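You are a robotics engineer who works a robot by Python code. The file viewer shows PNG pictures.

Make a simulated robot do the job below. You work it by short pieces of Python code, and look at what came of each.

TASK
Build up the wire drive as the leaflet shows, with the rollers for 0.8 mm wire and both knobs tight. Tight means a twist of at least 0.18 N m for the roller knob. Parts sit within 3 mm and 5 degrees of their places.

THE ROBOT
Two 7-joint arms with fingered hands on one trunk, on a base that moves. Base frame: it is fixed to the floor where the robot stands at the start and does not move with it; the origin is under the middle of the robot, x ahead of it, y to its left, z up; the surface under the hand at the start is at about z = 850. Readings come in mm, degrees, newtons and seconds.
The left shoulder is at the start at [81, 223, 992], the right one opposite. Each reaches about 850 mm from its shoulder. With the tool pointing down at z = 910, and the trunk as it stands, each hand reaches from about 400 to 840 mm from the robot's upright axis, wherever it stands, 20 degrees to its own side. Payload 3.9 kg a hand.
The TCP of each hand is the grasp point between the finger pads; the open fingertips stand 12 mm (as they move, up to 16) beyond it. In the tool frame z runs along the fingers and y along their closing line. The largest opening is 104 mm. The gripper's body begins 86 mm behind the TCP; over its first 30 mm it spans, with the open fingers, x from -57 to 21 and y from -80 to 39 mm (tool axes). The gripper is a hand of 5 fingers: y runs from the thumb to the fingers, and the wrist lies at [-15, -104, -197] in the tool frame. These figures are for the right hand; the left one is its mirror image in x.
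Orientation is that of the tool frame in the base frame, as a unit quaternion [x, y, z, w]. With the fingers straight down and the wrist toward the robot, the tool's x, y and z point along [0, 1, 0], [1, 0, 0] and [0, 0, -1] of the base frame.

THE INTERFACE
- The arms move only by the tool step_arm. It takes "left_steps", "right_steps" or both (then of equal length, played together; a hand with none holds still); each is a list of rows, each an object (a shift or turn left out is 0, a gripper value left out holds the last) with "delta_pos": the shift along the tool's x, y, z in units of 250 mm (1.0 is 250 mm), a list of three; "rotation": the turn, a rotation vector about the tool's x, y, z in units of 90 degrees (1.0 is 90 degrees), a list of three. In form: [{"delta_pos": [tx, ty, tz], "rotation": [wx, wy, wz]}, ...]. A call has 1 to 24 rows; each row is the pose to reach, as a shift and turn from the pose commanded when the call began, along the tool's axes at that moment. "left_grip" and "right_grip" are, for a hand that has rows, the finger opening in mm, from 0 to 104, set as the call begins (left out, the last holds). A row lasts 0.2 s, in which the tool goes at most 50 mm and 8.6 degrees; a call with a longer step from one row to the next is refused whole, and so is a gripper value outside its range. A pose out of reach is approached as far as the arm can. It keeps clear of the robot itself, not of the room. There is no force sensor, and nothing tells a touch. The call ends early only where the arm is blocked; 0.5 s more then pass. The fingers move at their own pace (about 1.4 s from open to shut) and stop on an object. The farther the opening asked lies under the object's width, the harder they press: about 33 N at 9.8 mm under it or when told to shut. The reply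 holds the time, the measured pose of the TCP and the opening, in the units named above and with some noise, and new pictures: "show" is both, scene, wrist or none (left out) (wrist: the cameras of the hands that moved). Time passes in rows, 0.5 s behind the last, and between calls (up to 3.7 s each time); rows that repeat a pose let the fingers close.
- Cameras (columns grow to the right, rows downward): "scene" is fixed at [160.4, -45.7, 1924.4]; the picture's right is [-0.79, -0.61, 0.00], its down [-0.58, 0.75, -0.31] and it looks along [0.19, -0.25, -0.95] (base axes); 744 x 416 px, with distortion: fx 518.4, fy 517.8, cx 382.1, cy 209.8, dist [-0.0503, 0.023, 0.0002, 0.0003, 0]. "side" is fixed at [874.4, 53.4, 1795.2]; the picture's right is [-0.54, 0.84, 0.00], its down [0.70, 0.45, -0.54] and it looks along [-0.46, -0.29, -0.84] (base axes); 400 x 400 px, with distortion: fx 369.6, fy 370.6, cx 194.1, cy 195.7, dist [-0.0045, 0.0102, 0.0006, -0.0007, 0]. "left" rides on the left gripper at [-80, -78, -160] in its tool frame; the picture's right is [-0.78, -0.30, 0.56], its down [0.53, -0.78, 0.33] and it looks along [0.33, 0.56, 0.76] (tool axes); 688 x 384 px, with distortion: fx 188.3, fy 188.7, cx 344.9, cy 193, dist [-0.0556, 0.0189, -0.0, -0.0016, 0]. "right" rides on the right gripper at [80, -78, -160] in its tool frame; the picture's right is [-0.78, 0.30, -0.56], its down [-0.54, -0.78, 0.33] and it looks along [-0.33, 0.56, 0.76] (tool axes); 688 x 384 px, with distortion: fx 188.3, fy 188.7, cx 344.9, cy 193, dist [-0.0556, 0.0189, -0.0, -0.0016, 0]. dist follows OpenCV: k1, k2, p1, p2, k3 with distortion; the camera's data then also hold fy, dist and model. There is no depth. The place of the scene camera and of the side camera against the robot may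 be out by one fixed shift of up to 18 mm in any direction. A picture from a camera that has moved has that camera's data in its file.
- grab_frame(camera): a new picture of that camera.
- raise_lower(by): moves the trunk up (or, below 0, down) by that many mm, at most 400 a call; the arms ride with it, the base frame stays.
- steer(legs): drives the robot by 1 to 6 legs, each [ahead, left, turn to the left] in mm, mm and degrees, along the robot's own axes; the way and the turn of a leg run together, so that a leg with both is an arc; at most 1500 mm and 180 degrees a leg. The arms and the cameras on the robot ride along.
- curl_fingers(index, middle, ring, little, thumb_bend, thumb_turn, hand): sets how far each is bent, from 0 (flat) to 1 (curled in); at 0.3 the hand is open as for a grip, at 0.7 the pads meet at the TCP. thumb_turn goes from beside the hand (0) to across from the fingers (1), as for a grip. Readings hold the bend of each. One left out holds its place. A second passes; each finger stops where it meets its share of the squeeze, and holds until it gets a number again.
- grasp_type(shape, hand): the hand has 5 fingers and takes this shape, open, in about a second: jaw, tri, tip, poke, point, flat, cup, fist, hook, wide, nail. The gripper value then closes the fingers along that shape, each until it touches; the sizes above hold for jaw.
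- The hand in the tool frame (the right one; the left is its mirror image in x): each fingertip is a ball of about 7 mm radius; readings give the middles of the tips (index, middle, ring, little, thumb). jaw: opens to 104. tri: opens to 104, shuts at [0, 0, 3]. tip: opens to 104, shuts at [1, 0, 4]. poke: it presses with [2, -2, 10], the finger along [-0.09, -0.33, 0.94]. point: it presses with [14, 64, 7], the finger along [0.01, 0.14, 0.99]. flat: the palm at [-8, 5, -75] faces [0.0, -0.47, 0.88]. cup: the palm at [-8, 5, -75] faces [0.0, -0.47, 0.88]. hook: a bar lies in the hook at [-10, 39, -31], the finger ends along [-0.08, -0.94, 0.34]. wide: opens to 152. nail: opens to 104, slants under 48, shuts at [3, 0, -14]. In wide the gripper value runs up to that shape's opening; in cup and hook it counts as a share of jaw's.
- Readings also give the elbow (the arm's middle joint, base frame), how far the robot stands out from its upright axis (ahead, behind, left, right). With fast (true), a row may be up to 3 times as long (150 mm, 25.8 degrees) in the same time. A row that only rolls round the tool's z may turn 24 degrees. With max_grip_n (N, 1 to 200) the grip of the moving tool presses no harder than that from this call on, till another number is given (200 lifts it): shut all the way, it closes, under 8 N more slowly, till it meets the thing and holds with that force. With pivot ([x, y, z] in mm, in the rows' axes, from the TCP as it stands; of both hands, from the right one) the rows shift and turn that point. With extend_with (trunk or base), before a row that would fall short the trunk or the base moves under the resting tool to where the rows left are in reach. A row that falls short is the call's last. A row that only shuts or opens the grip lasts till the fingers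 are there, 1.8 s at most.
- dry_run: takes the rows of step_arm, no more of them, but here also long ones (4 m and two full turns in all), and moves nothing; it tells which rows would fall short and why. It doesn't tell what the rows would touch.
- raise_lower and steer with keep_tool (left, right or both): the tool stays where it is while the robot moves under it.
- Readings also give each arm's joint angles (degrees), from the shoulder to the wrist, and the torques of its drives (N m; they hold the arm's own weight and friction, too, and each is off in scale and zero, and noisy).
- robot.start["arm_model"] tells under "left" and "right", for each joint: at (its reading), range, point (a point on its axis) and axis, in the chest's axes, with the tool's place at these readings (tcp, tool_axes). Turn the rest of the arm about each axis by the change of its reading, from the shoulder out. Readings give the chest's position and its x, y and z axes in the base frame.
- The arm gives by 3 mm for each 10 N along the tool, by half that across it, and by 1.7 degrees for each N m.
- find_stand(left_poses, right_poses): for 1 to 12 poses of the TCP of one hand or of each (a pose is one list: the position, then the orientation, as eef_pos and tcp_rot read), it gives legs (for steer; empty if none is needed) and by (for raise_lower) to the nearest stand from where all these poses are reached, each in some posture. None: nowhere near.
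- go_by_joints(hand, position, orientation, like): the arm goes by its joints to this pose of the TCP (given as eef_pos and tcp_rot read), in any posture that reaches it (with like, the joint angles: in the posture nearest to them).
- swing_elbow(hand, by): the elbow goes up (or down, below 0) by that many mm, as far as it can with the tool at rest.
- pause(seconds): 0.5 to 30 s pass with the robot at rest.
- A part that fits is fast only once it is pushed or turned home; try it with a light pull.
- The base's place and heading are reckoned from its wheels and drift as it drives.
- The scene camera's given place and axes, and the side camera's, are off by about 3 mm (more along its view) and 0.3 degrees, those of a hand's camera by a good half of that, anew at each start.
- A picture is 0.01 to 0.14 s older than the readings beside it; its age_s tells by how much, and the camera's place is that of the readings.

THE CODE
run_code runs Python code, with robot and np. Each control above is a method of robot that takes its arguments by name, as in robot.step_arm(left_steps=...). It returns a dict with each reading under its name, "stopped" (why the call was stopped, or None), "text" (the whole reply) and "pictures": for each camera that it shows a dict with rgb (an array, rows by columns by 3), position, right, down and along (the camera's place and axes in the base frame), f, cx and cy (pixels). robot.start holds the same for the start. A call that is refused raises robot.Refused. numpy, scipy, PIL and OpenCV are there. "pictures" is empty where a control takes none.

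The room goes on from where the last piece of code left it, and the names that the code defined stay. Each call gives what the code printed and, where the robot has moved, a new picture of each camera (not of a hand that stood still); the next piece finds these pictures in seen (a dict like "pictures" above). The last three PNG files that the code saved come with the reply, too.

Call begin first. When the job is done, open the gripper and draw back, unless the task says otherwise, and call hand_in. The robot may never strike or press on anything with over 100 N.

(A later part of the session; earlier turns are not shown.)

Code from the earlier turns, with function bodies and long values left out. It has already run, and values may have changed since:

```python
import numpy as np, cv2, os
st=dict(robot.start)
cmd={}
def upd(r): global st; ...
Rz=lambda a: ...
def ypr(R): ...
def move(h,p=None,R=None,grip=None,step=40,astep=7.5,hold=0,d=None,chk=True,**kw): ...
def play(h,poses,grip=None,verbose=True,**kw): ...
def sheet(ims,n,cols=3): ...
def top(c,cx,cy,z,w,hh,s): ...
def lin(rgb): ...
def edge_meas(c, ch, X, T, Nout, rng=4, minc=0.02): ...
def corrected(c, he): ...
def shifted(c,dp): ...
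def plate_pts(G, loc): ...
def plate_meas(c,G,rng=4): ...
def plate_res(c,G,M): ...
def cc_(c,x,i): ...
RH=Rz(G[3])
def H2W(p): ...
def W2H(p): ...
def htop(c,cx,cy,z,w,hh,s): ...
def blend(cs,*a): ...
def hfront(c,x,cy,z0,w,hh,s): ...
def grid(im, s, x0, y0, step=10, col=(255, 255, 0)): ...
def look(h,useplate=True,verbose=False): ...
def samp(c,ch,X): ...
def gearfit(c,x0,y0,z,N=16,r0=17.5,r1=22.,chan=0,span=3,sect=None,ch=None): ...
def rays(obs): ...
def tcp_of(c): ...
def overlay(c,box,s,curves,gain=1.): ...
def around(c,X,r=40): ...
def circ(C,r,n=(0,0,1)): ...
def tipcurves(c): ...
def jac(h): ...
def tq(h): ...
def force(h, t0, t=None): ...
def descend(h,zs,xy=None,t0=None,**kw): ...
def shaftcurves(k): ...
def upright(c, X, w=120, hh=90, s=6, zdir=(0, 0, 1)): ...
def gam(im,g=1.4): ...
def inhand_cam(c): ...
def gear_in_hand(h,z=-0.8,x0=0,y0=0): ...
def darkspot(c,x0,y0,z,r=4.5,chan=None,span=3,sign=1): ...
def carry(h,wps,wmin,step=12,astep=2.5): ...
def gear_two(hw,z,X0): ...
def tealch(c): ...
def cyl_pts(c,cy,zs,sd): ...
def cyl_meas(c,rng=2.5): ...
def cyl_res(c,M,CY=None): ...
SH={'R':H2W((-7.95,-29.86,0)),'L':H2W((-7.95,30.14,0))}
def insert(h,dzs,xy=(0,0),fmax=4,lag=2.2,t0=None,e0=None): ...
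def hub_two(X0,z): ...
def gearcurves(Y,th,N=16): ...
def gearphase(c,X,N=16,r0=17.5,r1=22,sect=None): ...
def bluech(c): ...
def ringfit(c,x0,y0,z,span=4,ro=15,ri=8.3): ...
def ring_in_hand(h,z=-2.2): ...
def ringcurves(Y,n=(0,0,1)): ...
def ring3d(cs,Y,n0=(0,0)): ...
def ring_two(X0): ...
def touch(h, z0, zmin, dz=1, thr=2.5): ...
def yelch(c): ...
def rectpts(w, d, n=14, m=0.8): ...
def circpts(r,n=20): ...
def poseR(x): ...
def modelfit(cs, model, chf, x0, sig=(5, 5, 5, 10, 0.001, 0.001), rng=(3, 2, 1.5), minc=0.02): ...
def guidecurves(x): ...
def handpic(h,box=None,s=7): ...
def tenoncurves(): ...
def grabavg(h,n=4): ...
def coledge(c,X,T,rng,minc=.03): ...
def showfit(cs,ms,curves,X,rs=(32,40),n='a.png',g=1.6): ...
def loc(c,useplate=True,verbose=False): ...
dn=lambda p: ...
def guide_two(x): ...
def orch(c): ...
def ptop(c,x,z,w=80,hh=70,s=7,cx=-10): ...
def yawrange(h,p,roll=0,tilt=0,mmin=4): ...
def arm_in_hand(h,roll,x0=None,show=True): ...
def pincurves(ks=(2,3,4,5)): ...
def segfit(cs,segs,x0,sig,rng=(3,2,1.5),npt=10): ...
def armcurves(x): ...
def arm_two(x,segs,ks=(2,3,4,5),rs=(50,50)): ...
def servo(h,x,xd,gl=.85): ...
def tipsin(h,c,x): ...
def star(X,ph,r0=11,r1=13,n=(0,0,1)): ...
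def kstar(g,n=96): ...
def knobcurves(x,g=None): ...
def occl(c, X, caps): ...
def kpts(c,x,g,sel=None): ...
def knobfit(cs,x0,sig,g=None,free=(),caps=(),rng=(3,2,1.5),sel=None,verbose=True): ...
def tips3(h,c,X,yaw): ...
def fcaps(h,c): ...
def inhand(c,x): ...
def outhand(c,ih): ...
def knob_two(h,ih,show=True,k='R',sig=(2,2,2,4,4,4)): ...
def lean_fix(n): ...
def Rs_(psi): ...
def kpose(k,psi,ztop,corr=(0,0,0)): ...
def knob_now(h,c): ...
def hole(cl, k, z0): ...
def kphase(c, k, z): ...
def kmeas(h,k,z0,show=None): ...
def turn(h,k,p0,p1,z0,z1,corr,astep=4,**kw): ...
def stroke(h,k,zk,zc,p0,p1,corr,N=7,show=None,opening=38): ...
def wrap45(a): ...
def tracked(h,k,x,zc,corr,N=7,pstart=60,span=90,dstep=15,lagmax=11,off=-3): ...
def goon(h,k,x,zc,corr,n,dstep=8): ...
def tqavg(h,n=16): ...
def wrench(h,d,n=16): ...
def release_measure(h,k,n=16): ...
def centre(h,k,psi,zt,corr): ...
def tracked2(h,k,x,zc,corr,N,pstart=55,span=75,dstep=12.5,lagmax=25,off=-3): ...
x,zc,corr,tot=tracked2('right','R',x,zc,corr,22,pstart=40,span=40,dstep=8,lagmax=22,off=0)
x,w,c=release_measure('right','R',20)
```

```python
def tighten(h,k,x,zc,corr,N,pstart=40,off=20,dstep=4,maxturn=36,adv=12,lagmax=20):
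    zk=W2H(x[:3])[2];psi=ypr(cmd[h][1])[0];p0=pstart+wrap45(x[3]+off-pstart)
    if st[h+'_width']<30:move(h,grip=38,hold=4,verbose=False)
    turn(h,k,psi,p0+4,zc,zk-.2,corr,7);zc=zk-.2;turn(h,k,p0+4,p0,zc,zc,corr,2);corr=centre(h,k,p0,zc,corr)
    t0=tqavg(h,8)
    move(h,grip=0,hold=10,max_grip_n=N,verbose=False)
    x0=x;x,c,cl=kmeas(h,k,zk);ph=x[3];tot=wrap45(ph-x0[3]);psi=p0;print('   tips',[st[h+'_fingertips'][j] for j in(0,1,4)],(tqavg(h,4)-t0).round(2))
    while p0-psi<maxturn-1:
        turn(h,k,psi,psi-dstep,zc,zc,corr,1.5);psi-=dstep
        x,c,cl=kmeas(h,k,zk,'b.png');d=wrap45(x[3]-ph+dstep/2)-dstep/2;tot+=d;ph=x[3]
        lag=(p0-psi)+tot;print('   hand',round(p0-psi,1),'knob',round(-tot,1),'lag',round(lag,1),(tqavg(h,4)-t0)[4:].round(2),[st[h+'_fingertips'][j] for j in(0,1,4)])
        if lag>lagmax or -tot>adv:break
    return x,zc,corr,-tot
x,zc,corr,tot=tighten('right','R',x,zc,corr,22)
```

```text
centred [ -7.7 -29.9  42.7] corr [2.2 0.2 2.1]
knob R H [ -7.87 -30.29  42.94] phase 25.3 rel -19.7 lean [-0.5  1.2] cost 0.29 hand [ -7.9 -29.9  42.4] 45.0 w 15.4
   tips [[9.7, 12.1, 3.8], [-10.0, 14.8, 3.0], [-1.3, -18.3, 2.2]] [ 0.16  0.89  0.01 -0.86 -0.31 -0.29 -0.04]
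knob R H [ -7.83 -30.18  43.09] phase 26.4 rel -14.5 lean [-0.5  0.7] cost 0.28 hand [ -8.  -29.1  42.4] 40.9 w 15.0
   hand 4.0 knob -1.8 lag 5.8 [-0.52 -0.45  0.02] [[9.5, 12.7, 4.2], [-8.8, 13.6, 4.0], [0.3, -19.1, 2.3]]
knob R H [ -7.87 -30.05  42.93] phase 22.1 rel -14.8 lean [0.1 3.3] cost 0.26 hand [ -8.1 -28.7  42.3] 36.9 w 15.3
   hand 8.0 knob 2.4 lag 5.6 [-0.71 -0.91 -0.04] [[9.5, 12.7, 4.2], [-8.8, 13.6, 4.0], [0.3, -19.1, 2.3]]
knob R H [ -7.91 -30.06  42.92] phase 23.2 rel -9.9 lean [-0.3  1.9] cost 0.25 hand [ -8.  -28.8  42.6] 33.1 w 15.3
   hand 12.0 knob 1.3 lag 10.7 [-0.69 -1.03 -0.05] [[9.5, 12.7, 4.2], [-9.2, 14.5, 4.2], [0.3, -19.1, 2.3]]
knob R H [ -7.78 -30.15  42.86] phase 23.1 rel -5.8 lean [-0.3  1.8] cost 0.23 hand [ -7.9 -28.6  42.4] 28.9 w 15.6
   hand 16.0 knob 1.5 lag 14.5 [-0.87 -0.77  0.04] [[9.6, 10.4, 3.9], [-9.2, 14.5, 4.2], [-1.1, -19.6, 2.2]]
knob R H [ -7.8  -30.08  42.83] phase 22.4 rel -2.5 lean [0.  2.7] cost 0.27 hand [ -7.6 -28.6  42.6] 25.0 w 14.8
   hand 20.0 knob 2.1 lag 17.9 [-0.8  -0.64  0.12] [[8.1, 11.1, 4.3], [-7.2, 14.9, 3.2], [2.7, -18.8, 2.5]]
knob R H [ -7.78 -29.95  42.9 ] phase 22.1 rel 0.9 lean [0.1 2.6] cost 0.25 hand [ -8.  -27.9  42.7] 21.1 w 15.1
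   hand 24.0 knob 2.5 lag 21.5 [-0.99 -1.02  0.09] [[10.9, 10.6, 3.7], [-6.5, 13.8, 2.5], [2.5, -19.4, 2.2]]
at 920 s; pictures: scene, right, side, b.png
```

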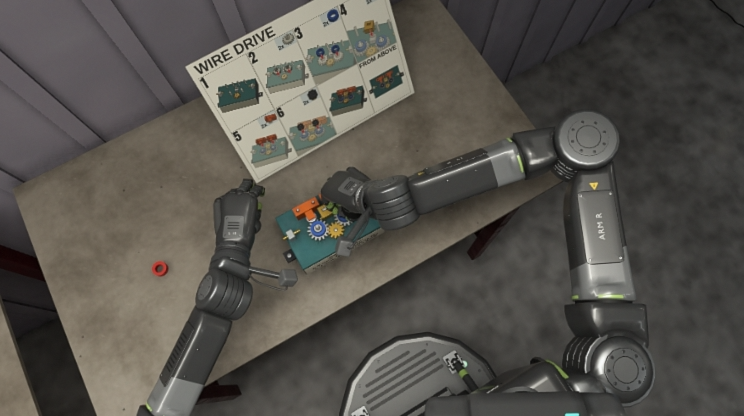

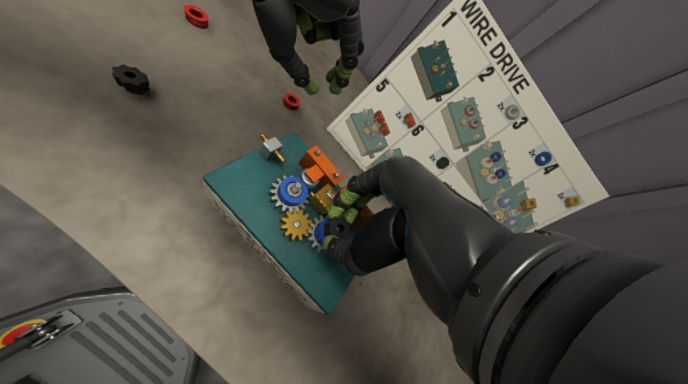

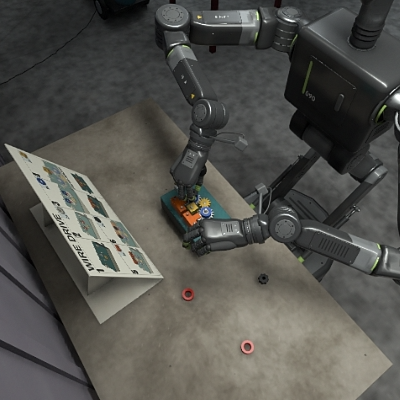

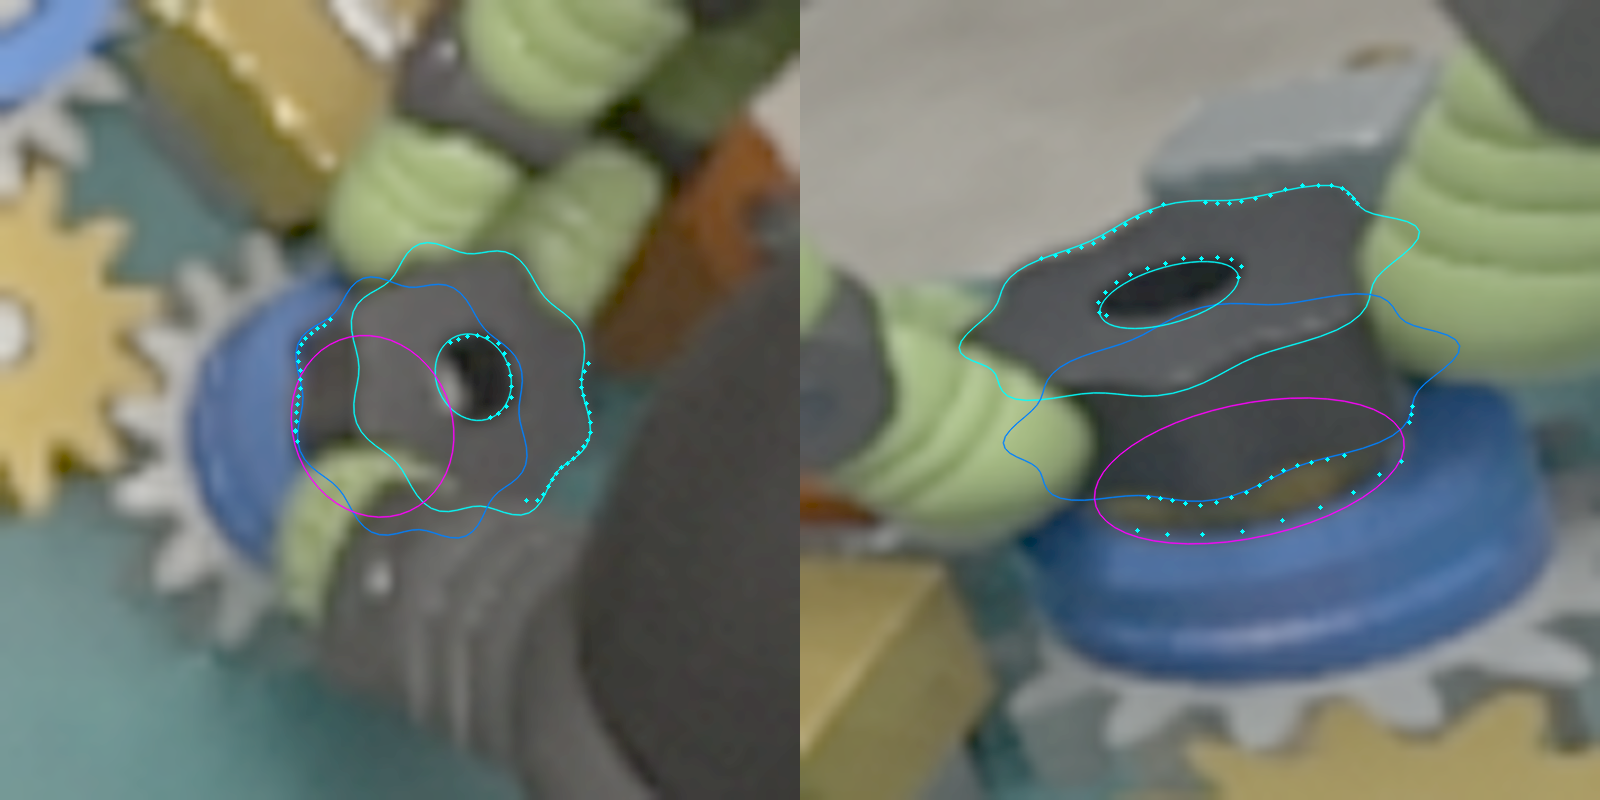

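```python
x,w,c=release_measure('right','R',24)
```

```text
dtau [ 0.78  1.37 -0.05 -1.8  -0.64 -0.51  0.02] 
 F [ 3.8 -1.4  0.1] M [-0.08  0.08 -0.13] sd 0.026  free M [-0.14  0.12 -0.14]
knob R H [ -7.86 -29.89  43.  ] phase 23.5 rel 2.9 lean [-0.2  2.7] cost 0.23 hand [ -7.1 -29.6  42.6] 20.6 w 39.8
at 947 s; pictures: scene, right, side, b.png
```

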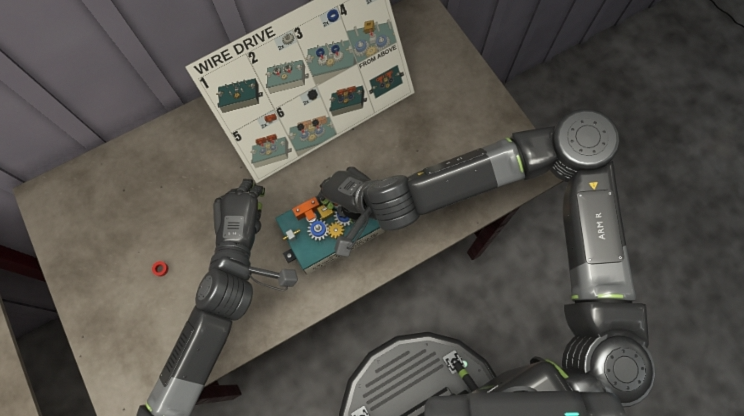

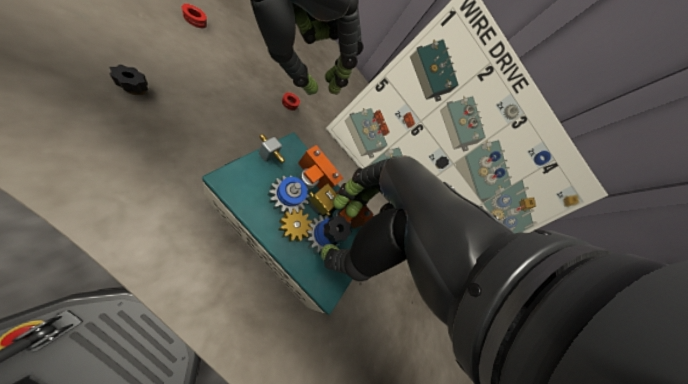

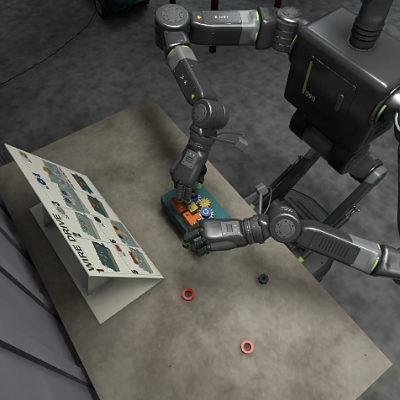

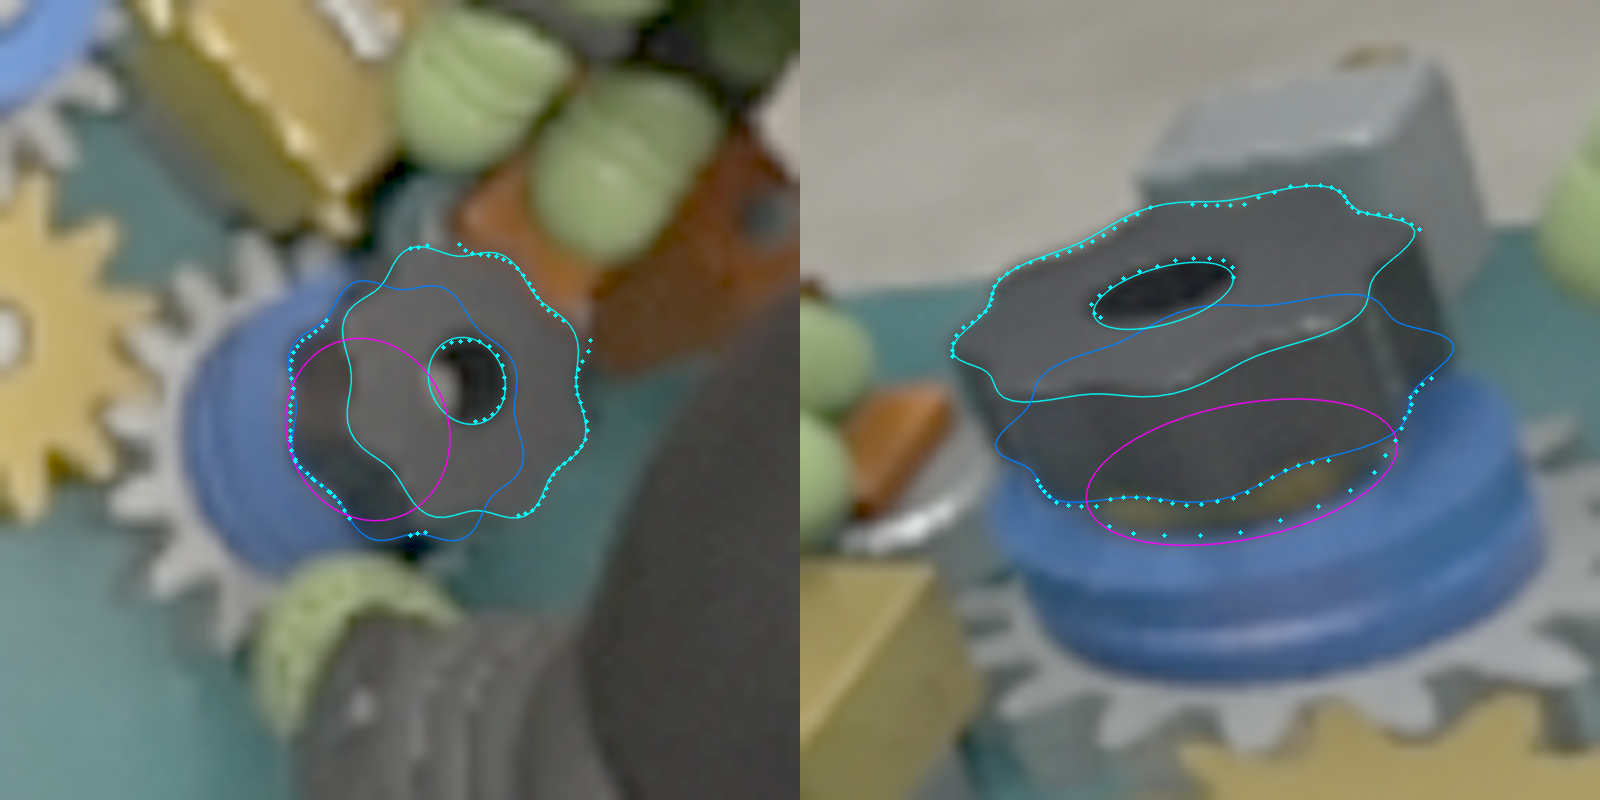

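```python
def twist(h,k,x,zc,corr,N,ang=16,off=0,pstart=30,astep=4,nread=4,dz=0):
    zk=W2H(x[:3])[2];psi=ypr(cmd[h][1])[0];p0=pstart+wrap45(x[3]+off-pstart)
    if st[h+'_width']<30:move(h,grip=38,hold=4,verbose=False)
    turn(h,k,psi,p0+4,zc,zk-.2+dz,corr,7);zc=zk-.2+dz;turn(h,k,p0+4,p0,zc,zc,corr,2);corr=centre(h,k,p0,zc,corr)
    move(h,grip=0,hold=10,max_grip_n=N,verbose=False);print('   shut',st[h+'_width'],[st[h+'_fingertips'][j] for j in(0,1,4)])
    turn(h,k,p0,p0-ang,zc,zc,corr,astep);T=[tq(h)];print('   twisted',st[h+'_width'],[st[h+'_fingertips'][j] for j in(0,1,4)])
    for i in range(nread-1):upd(robot.pause(seconds=.5));T.append(tq(h))
    x1,c,cl=kmeas(h,k,zk,'a.png')
    move(h,grip=38,hold=5,verbose=False);b=tqavg(h,10)
    print('   j7 over time',[round(t[6]-b[6],2) for t in T]);w=wrench(h,np.mean(T,0)-b,2/(1/nread+.1))
    x2,c,cl=kmeas(h,k,zk,'b.png');print('==> knob advanced',round(-wrap45(x2[3]-x[3]),1),'twist',round(-w[5],2));return x2,zc,corr,w
for i in range(2):
    x,zc,corr,w=twist('right','R',x,zc,corr,24)
```

```text
centred [ -8.5 -29.3  43.1] corr [0.7 0.5 1.6]
   shut 17.6 [[9.0, 13.1, 3.6], [-9.3, 14.6, 3.8], [-0.6, -18.7, 2.4]]
   twisted 15.6 [[9.0, 11.6, 2.2], [-9.3, 14.6, 3.8], [-4.1, -17.9, 2.2]]
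knob R H [ -7.78 -30.09  42.79] phase 21.7 rel 13.6 lean [0.1 3.1] cost 0.29 hand [ -8.9 -28.4  42.9] 8.1 w 15.2
   j7 over time [np.float64(0.16), np.float64(0.1), np.float64(0.12), np.float64(0.12)]
dtau [ 0.9   1.77 -0.09 -1.06 -0.3  -0.67  0.12] 
 F [ 1.1 -2.8  1.3] M [ 0.04  0.01 -0.22] sd 0.041  free M [ 0.14 -0.01 -0.17]
knob R H [ -7.85 -29.92  43.02] phase 23.9 rel 16.3 lean [-0.6  2.4] cost 0.28 hand [ -8.5 -28.7  42.8] 7.6 w 39.1
==> knob advanced -0.4 twist 0.22
centred [ -8.6 -29.9  42.8] corr [ 1.  -0.4  1.7]
   shut 17.0 [[10.1, 13.6, 3.1], [-9.0, 15.8, 3.5], [0.0, -16.8, 2.7]]
   twisted 16.9 [[8.4, 12.2, 3.6], [-10.2, 16.3, 2.6], [-5.6, -17.4, 1.9]]
knob R H [ -7.83 -29.9   42.96] phase 22.2 rel 13.6 lean [-0.1  3.9] cost 0.28 hand [ -9.6 -29.2  42.6] 8.6 w 16.6
   j7 over time [np.float64(0.03), np.float64(0.06), np.float64(0.1), np.float64(0.12)]
dtau [ 1.    2.18 -0.02 -1.46 -0.52 -0.77  0.07] 
 F [ 2.1 -3.3  1.3] M [ 0.04  0.01 -0.17] sd 0.04  free M [ 0.14 -0.02 -0.13]
knob R H [ -7.9  -29.97  42.98] phase 24.4 rel 16.4 lean [-1.4  2.4] cost 0.29 hand [ -8.2 -30.   43.6] 8.0 w 40.1
==> knob advanced -0.5 twist 0.17
at 978 s; pictures: scene, right, side, a.png, b.png
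```

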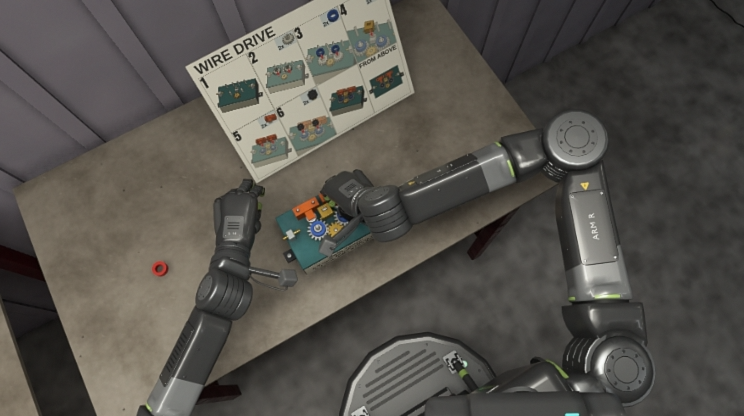

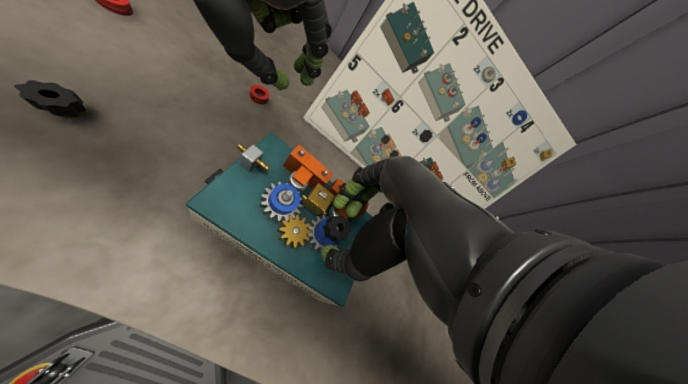

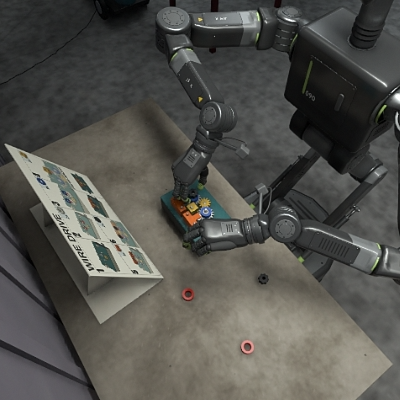

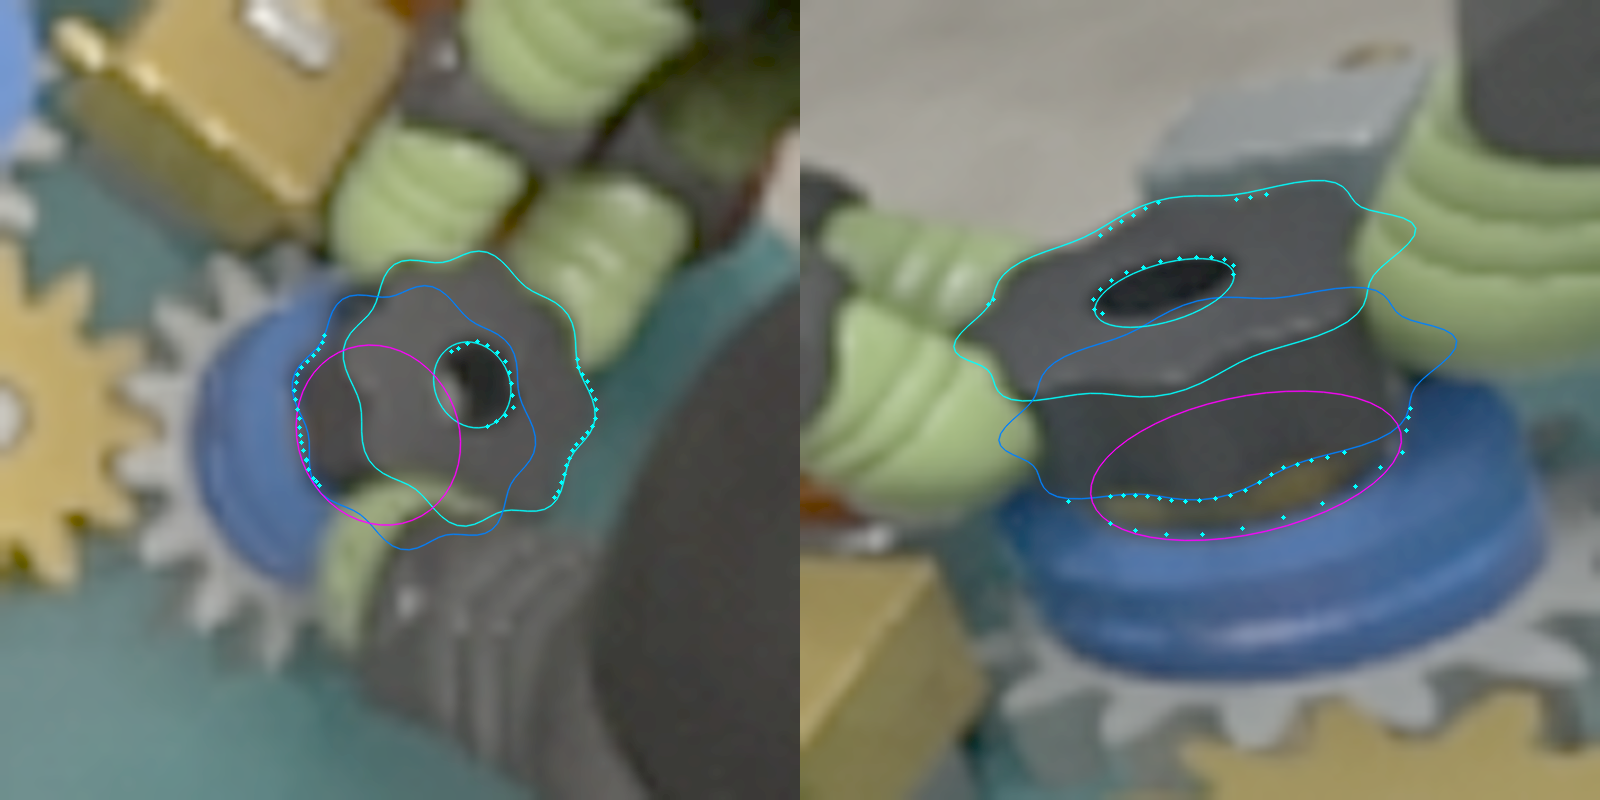

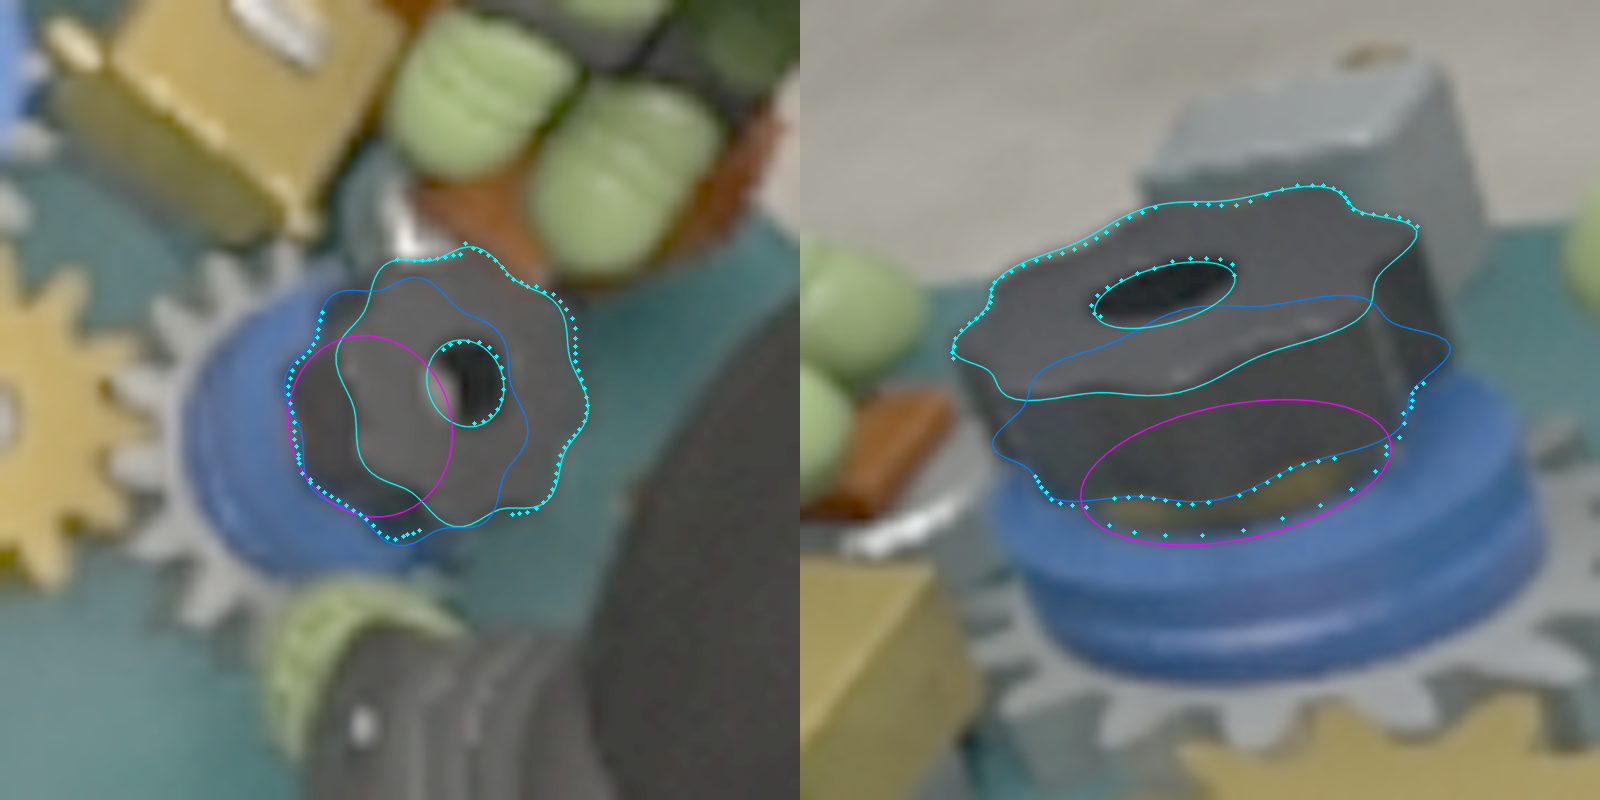

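```python
def twist2(h,k,x,zc,corr,N,ang=16,side=2.5,off=0,pstart=30,astep=3,nread=6,dz=0):
    zk=W2H(x[:3])[2];psi=ypr(cmd[h][1])[0];p0=pstart+wrap45(x[3]+off-pstart)
    if st[h+'_width']<30:move(h,grip=38,hold=4,verbose=False)
    turn(h,k,psi,p0+4,zc,zk-.2+dz,corr,7);zc=zk-.2+dz;turn(h,k,p0+4,p0,zc,zc,corr,2);corr=centre(h,k,p0,zc,corr)
    move(h,grip=0,hold=10,max_grip_n=N,verbose=False);print('   shut',st[h+'_width'],[st[h+'_fingertips'][j] for j in(0,1,4)])
    n=int(np.ceil(ang/astep));sd=Rz(p0-ang/2).apply([0,-side,0])
    play(h,[kpose(k,p0-ang*u,zc,corr+sd*u) for u in np.arange(1,n+1)/n],verbose=False);T=[tq(h)];print('   twisted',st[h+'_width'],[st[h+'_fingertips'][j] for j in(0,1,4)])
    for i in range(nread-1):upd(robot.pause(seconds=.5));T.append(tq(h))
    x1,c,cl=kmeas(h,k,zk,'a.png');arm=(tcp_of(c)[0]-x1[:3])/1000
    move(h,grip=40,hold=5,verbose=False);b=tqavg(h,12)
    print('   j7 over time',[float(round(t[6]-b[6],2)) for t in T]);w=wrench(h,np.mean(T,0)-b,2/(1/nread+1/12));Mz=w[5]+np.cross(arm,w[:3])[2]
    x2,c,cl=kmeas(h,k,zk,'b.png');print('==> knob advanced',round(-wrap45(x2[3]-x[3]),1),'wind-up',round(wrap45(x2[3]-x1[3]),1),'twist about the shaft',round(-Mz,2));return x2,zc,corr,-Mz
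x,zc,corr,M=twist2('right','R',x,zc,corr,24,16,2.0)
```

```text
centred [ -7.7 -30.   42.4] corr [1.6 0.1 1.2]
   shut 18.1 [[8.8, 13.9, 3.1], [-9.1, 14.2, 3.0], [0.6, -17.5, 2.1]]
   twisted 16.1 [[8.8, 12.0, 2.9], [-8.3, 15.3, 4.3], [-5.4, -17.1, 2.0]]
knob R H [ -7.91 -29.84  43.07] phase 20.6 rel 11.3 lean [-0.5  3.2] cost 0.25 hand [ -8.  -29.5  42.1] 9.3 w 16.4
   j7 over time [-0.01, -0.01, 0.06, 0.11, 0.13, 0.21]
dtau [ 1.35  2.62 -0.02 -2.52 -0.95 -0.85  0.08] 
 F [ 5.  -3.3  0.8] M [ 0.04  0.05 -0.16] sd 0.038  free M [ 0.09  0.06 -0.13]
knob R H [ -7.87 -29.94  43.03] phase 23.8 rel 15.2 lean [-0.6  2.5] cost 0.24 hand [ -6.7 -31.3  42.1] 8.6 w 41.1
==> knob advanced 0.6 wind-up 3.2 twist about the shaft 0.17
at 996 s; pictures: scene, side, a.png, b.png
```

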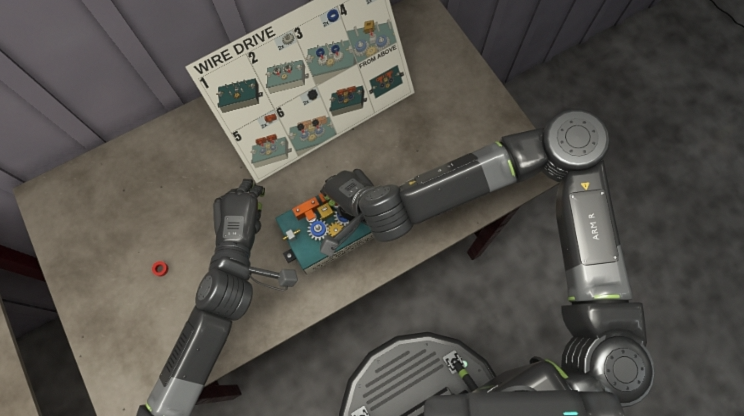

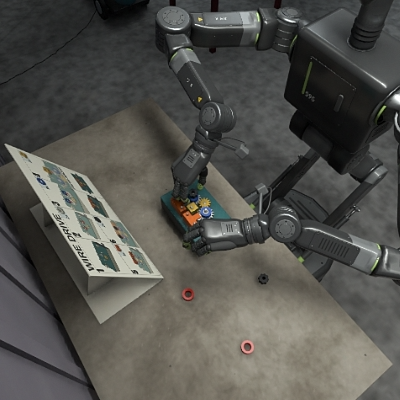

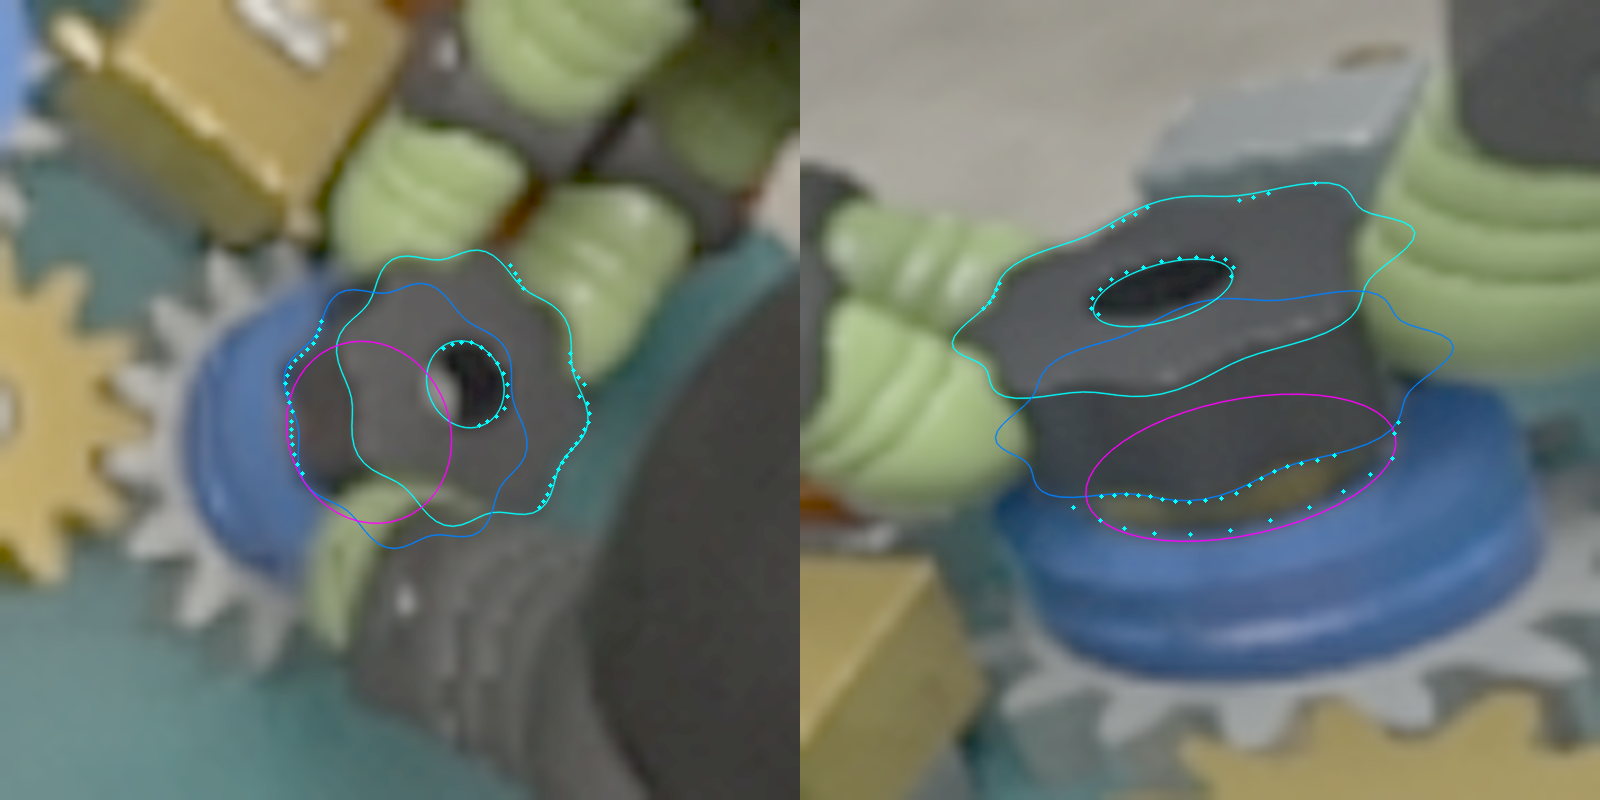

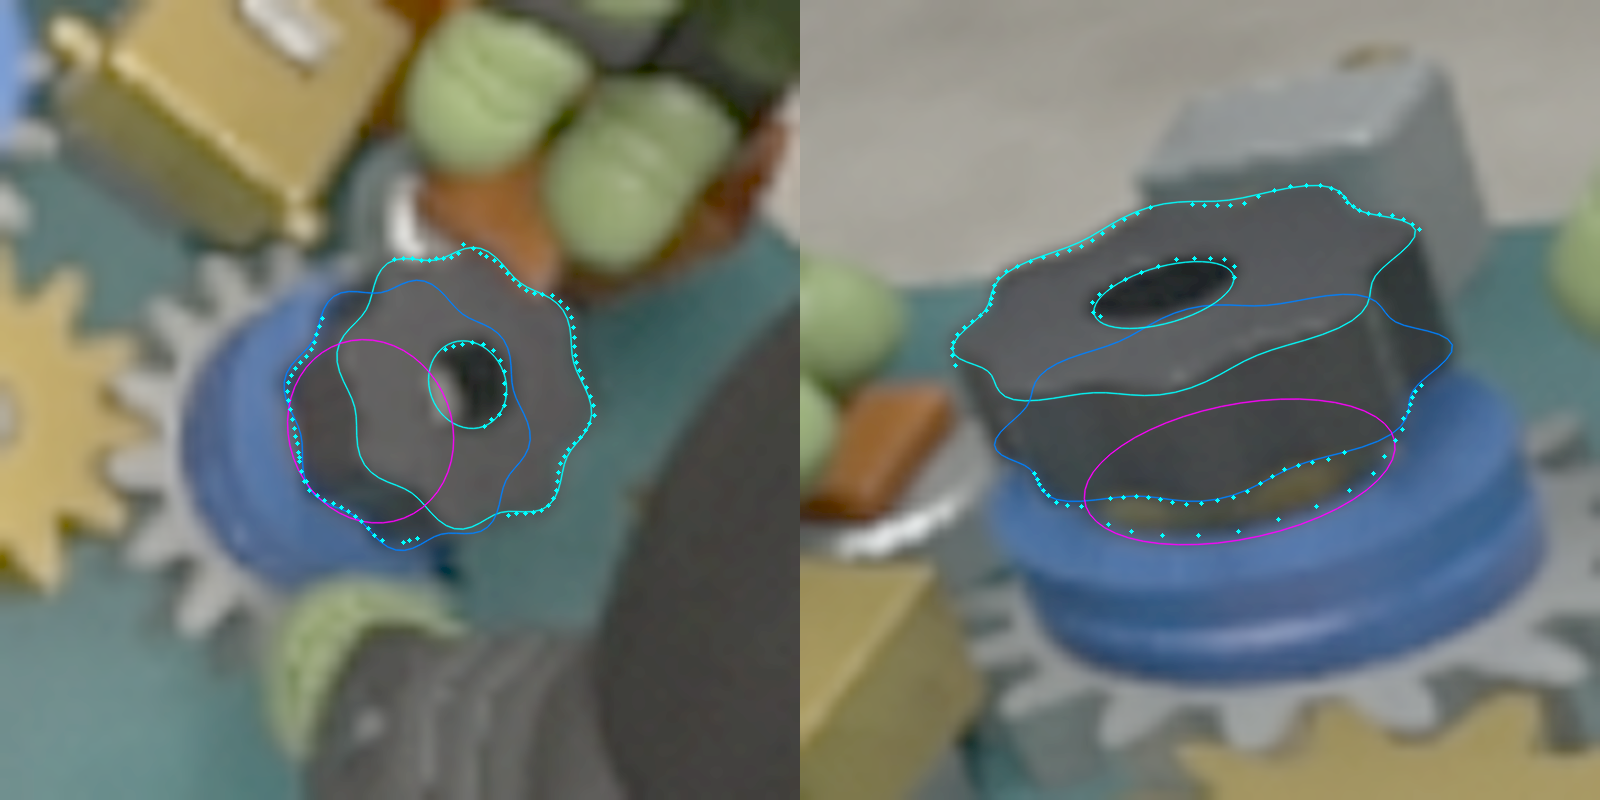

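```python
x,zc,corr,M=twist2('right','R',x,zc,corr,24,19,2.0,off=2,nread=16)
```

```text
centred [ -7.9 -29.9  43. ] corr [1.1 0.1 2.1]
   shut 16.6 [[9.1, 12.7, 3.0], [-8.2, 14.4, 3.8], [-0.2, -18.2, 3.1]]
   twisted 15.8 [[9.8, 12.5, 3.0], [-10.8, 13.5, 2.5], [-3.7, -16.7, 1.6]]
knob R H [ -7.93 -29.77  43.1 ] phase 12.8 rel 5.6 lean [-2.2  3.9] cost 0.26 hand [ -7.9 -30.3  43. ] 7.1 w 16.1
   j7 over time [0.17, 0.05, 0.09, 0.13, 0.14, 0.16, 0.24, 0.25, 0.21, 0.17, 0.16, 0.17, 0.13, 0.06, 0.07, 0.02]
dtau [ 0.8   1.77 -0.29 -1.67 -0.5  -0.77  0.14] 
 F [ 2.8 -2.5  0.4] M [-0.04  0.05 -0.28] sd 0.032  free M [-0.1   0.08 -0.3 ]
knob R H [ -7.81 -30.18  42.84] phase 12.9 rel 6.0 lean [-0.6  2.2] cost 0.27 hand [ -6.7 -31.7  43. ] 6.9 w 41.4
==> knob advanced 10.9 wind-up 0.2 twist about the shaft 0.28
at 1020 s; pictures: scene, side, a.png, b.png
```

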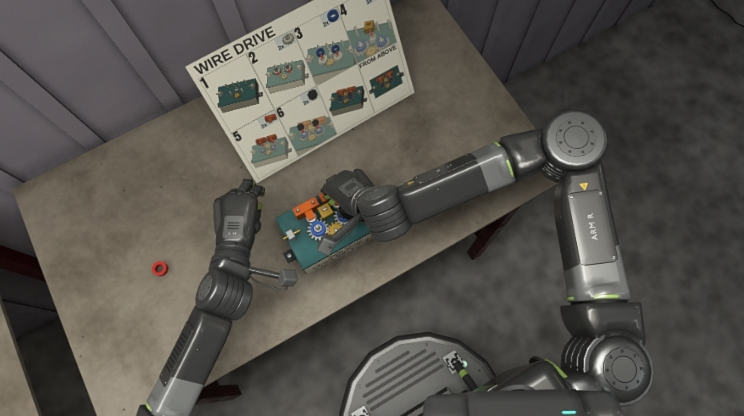

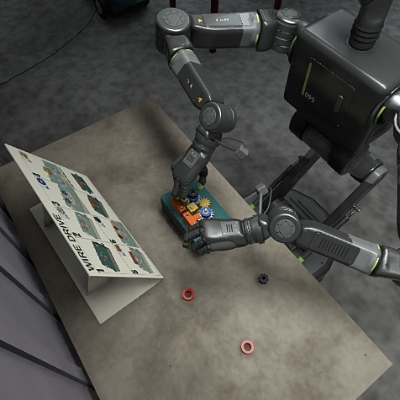

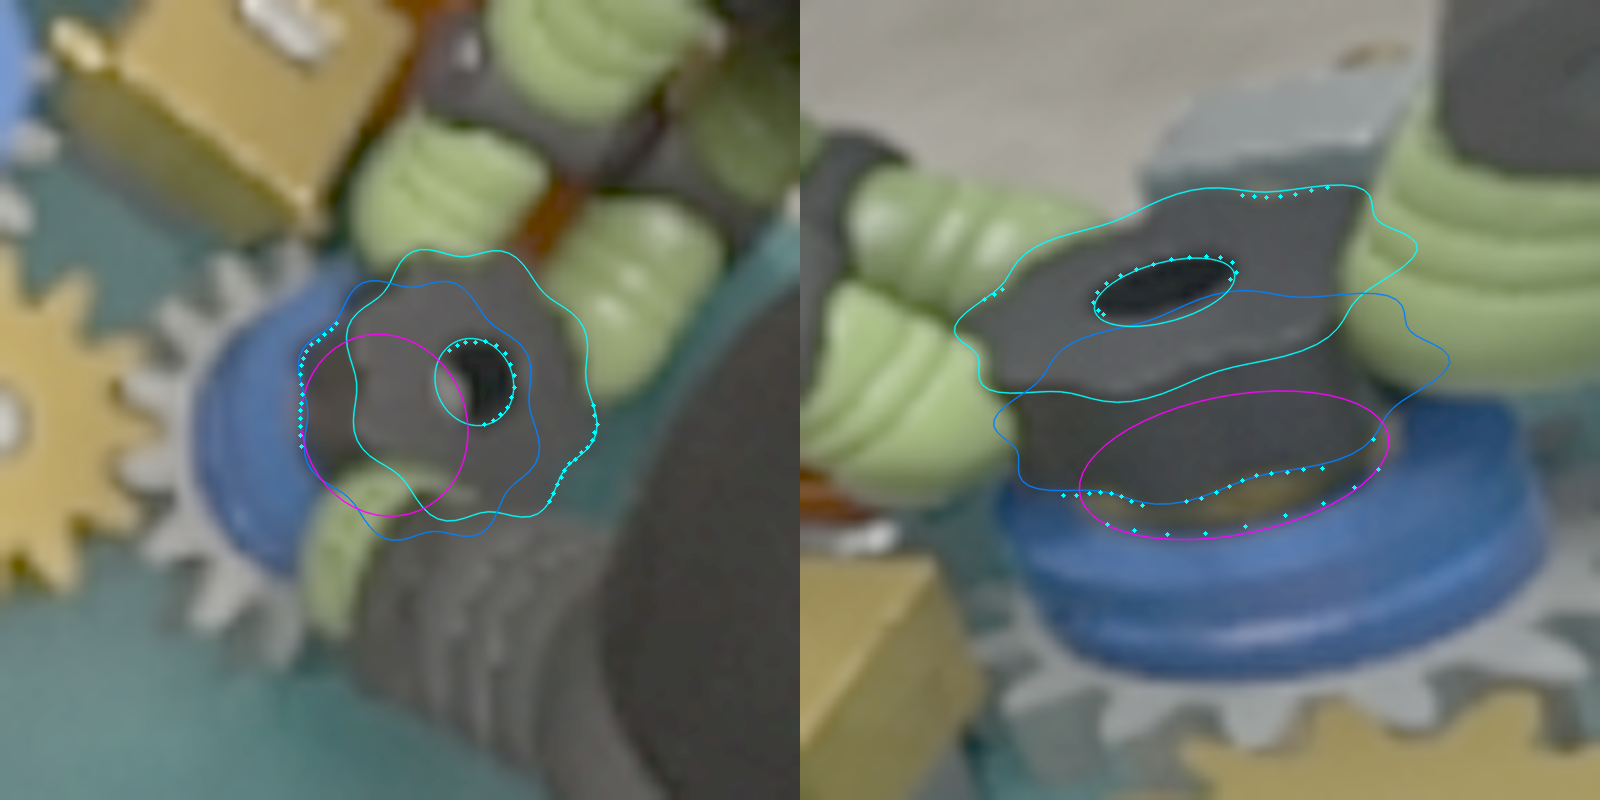

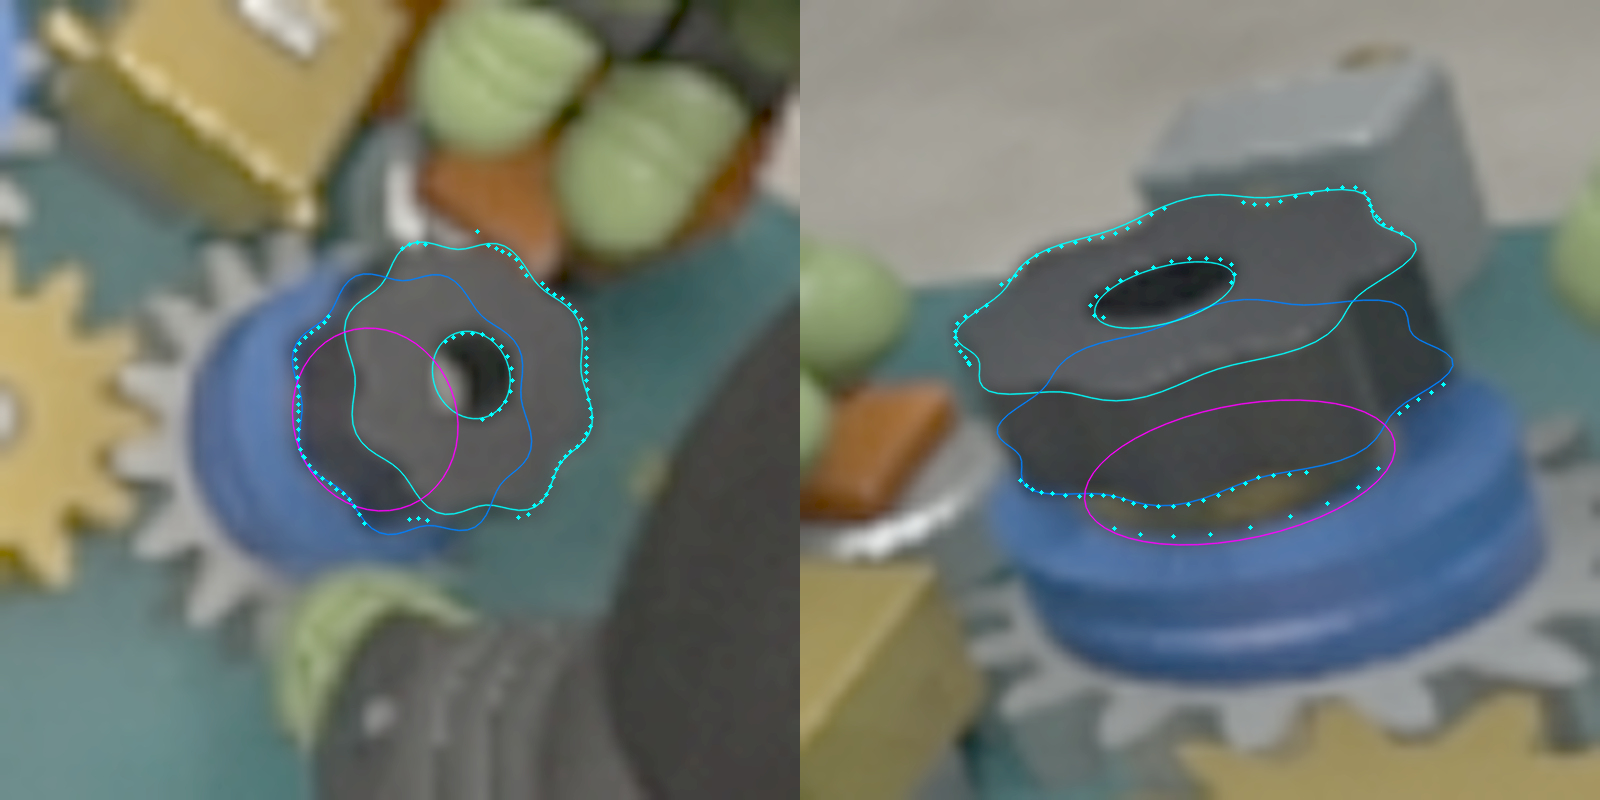

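```python
x,zc,corr,M=twist2('right','R',x,zc,corr,20,14,1.0,off=2,nread=14)
xKR=x.copy()
```

```text
centred [ -7.7 -29.6  42.5] corr [1.  0.8 2.1]
   shut 18.4 [[9.0, 14.6, 3.7], [-9.0, 13.7, 2.6], [-0.3, -17.7, 2.1]]
   twisted 17.1 [[9.5, 13.0, 2.9], [-10.2, 15.4, 4.2], [-3.7, -17.9, 2.2]]
knob R H [ -7.81 -30.    42.89] phase 11.3 rel 9.9 lean [-0.7  3.3] cost 0.24 hand [ -8.4 -29.1  42.7] 1.4 w 16.4
   j7 over time [-0.04, 0.06, 0.09, 0.12, 0.09, 0.13, 0.2, 0.16, 0.19, 0.17, 0.14, 0.16, 0.19, 0.2]
dtau [ 1.77  1.74  0.54 -1.4  -0.56 -0.65  0.13] 
 F [ 2.  -2.6  2.9] M [ 0.02  0.08 -0.19] sd 0.034  free M [ 0.02  0.11 -0.19]
knob R H [ -7.71 -30.14  42.86] phase 13.2 rel 12.4 lean [-0.4  2.1] cost 0.26 hand [ -7.8 -30.2  43.7] 0.9 w 40.6
==> knob advanced -0.3 wind-up 1.9 twist about the shaft 0.2
at 1042 s; pictures: scene, right, side, a.png, b.png
```

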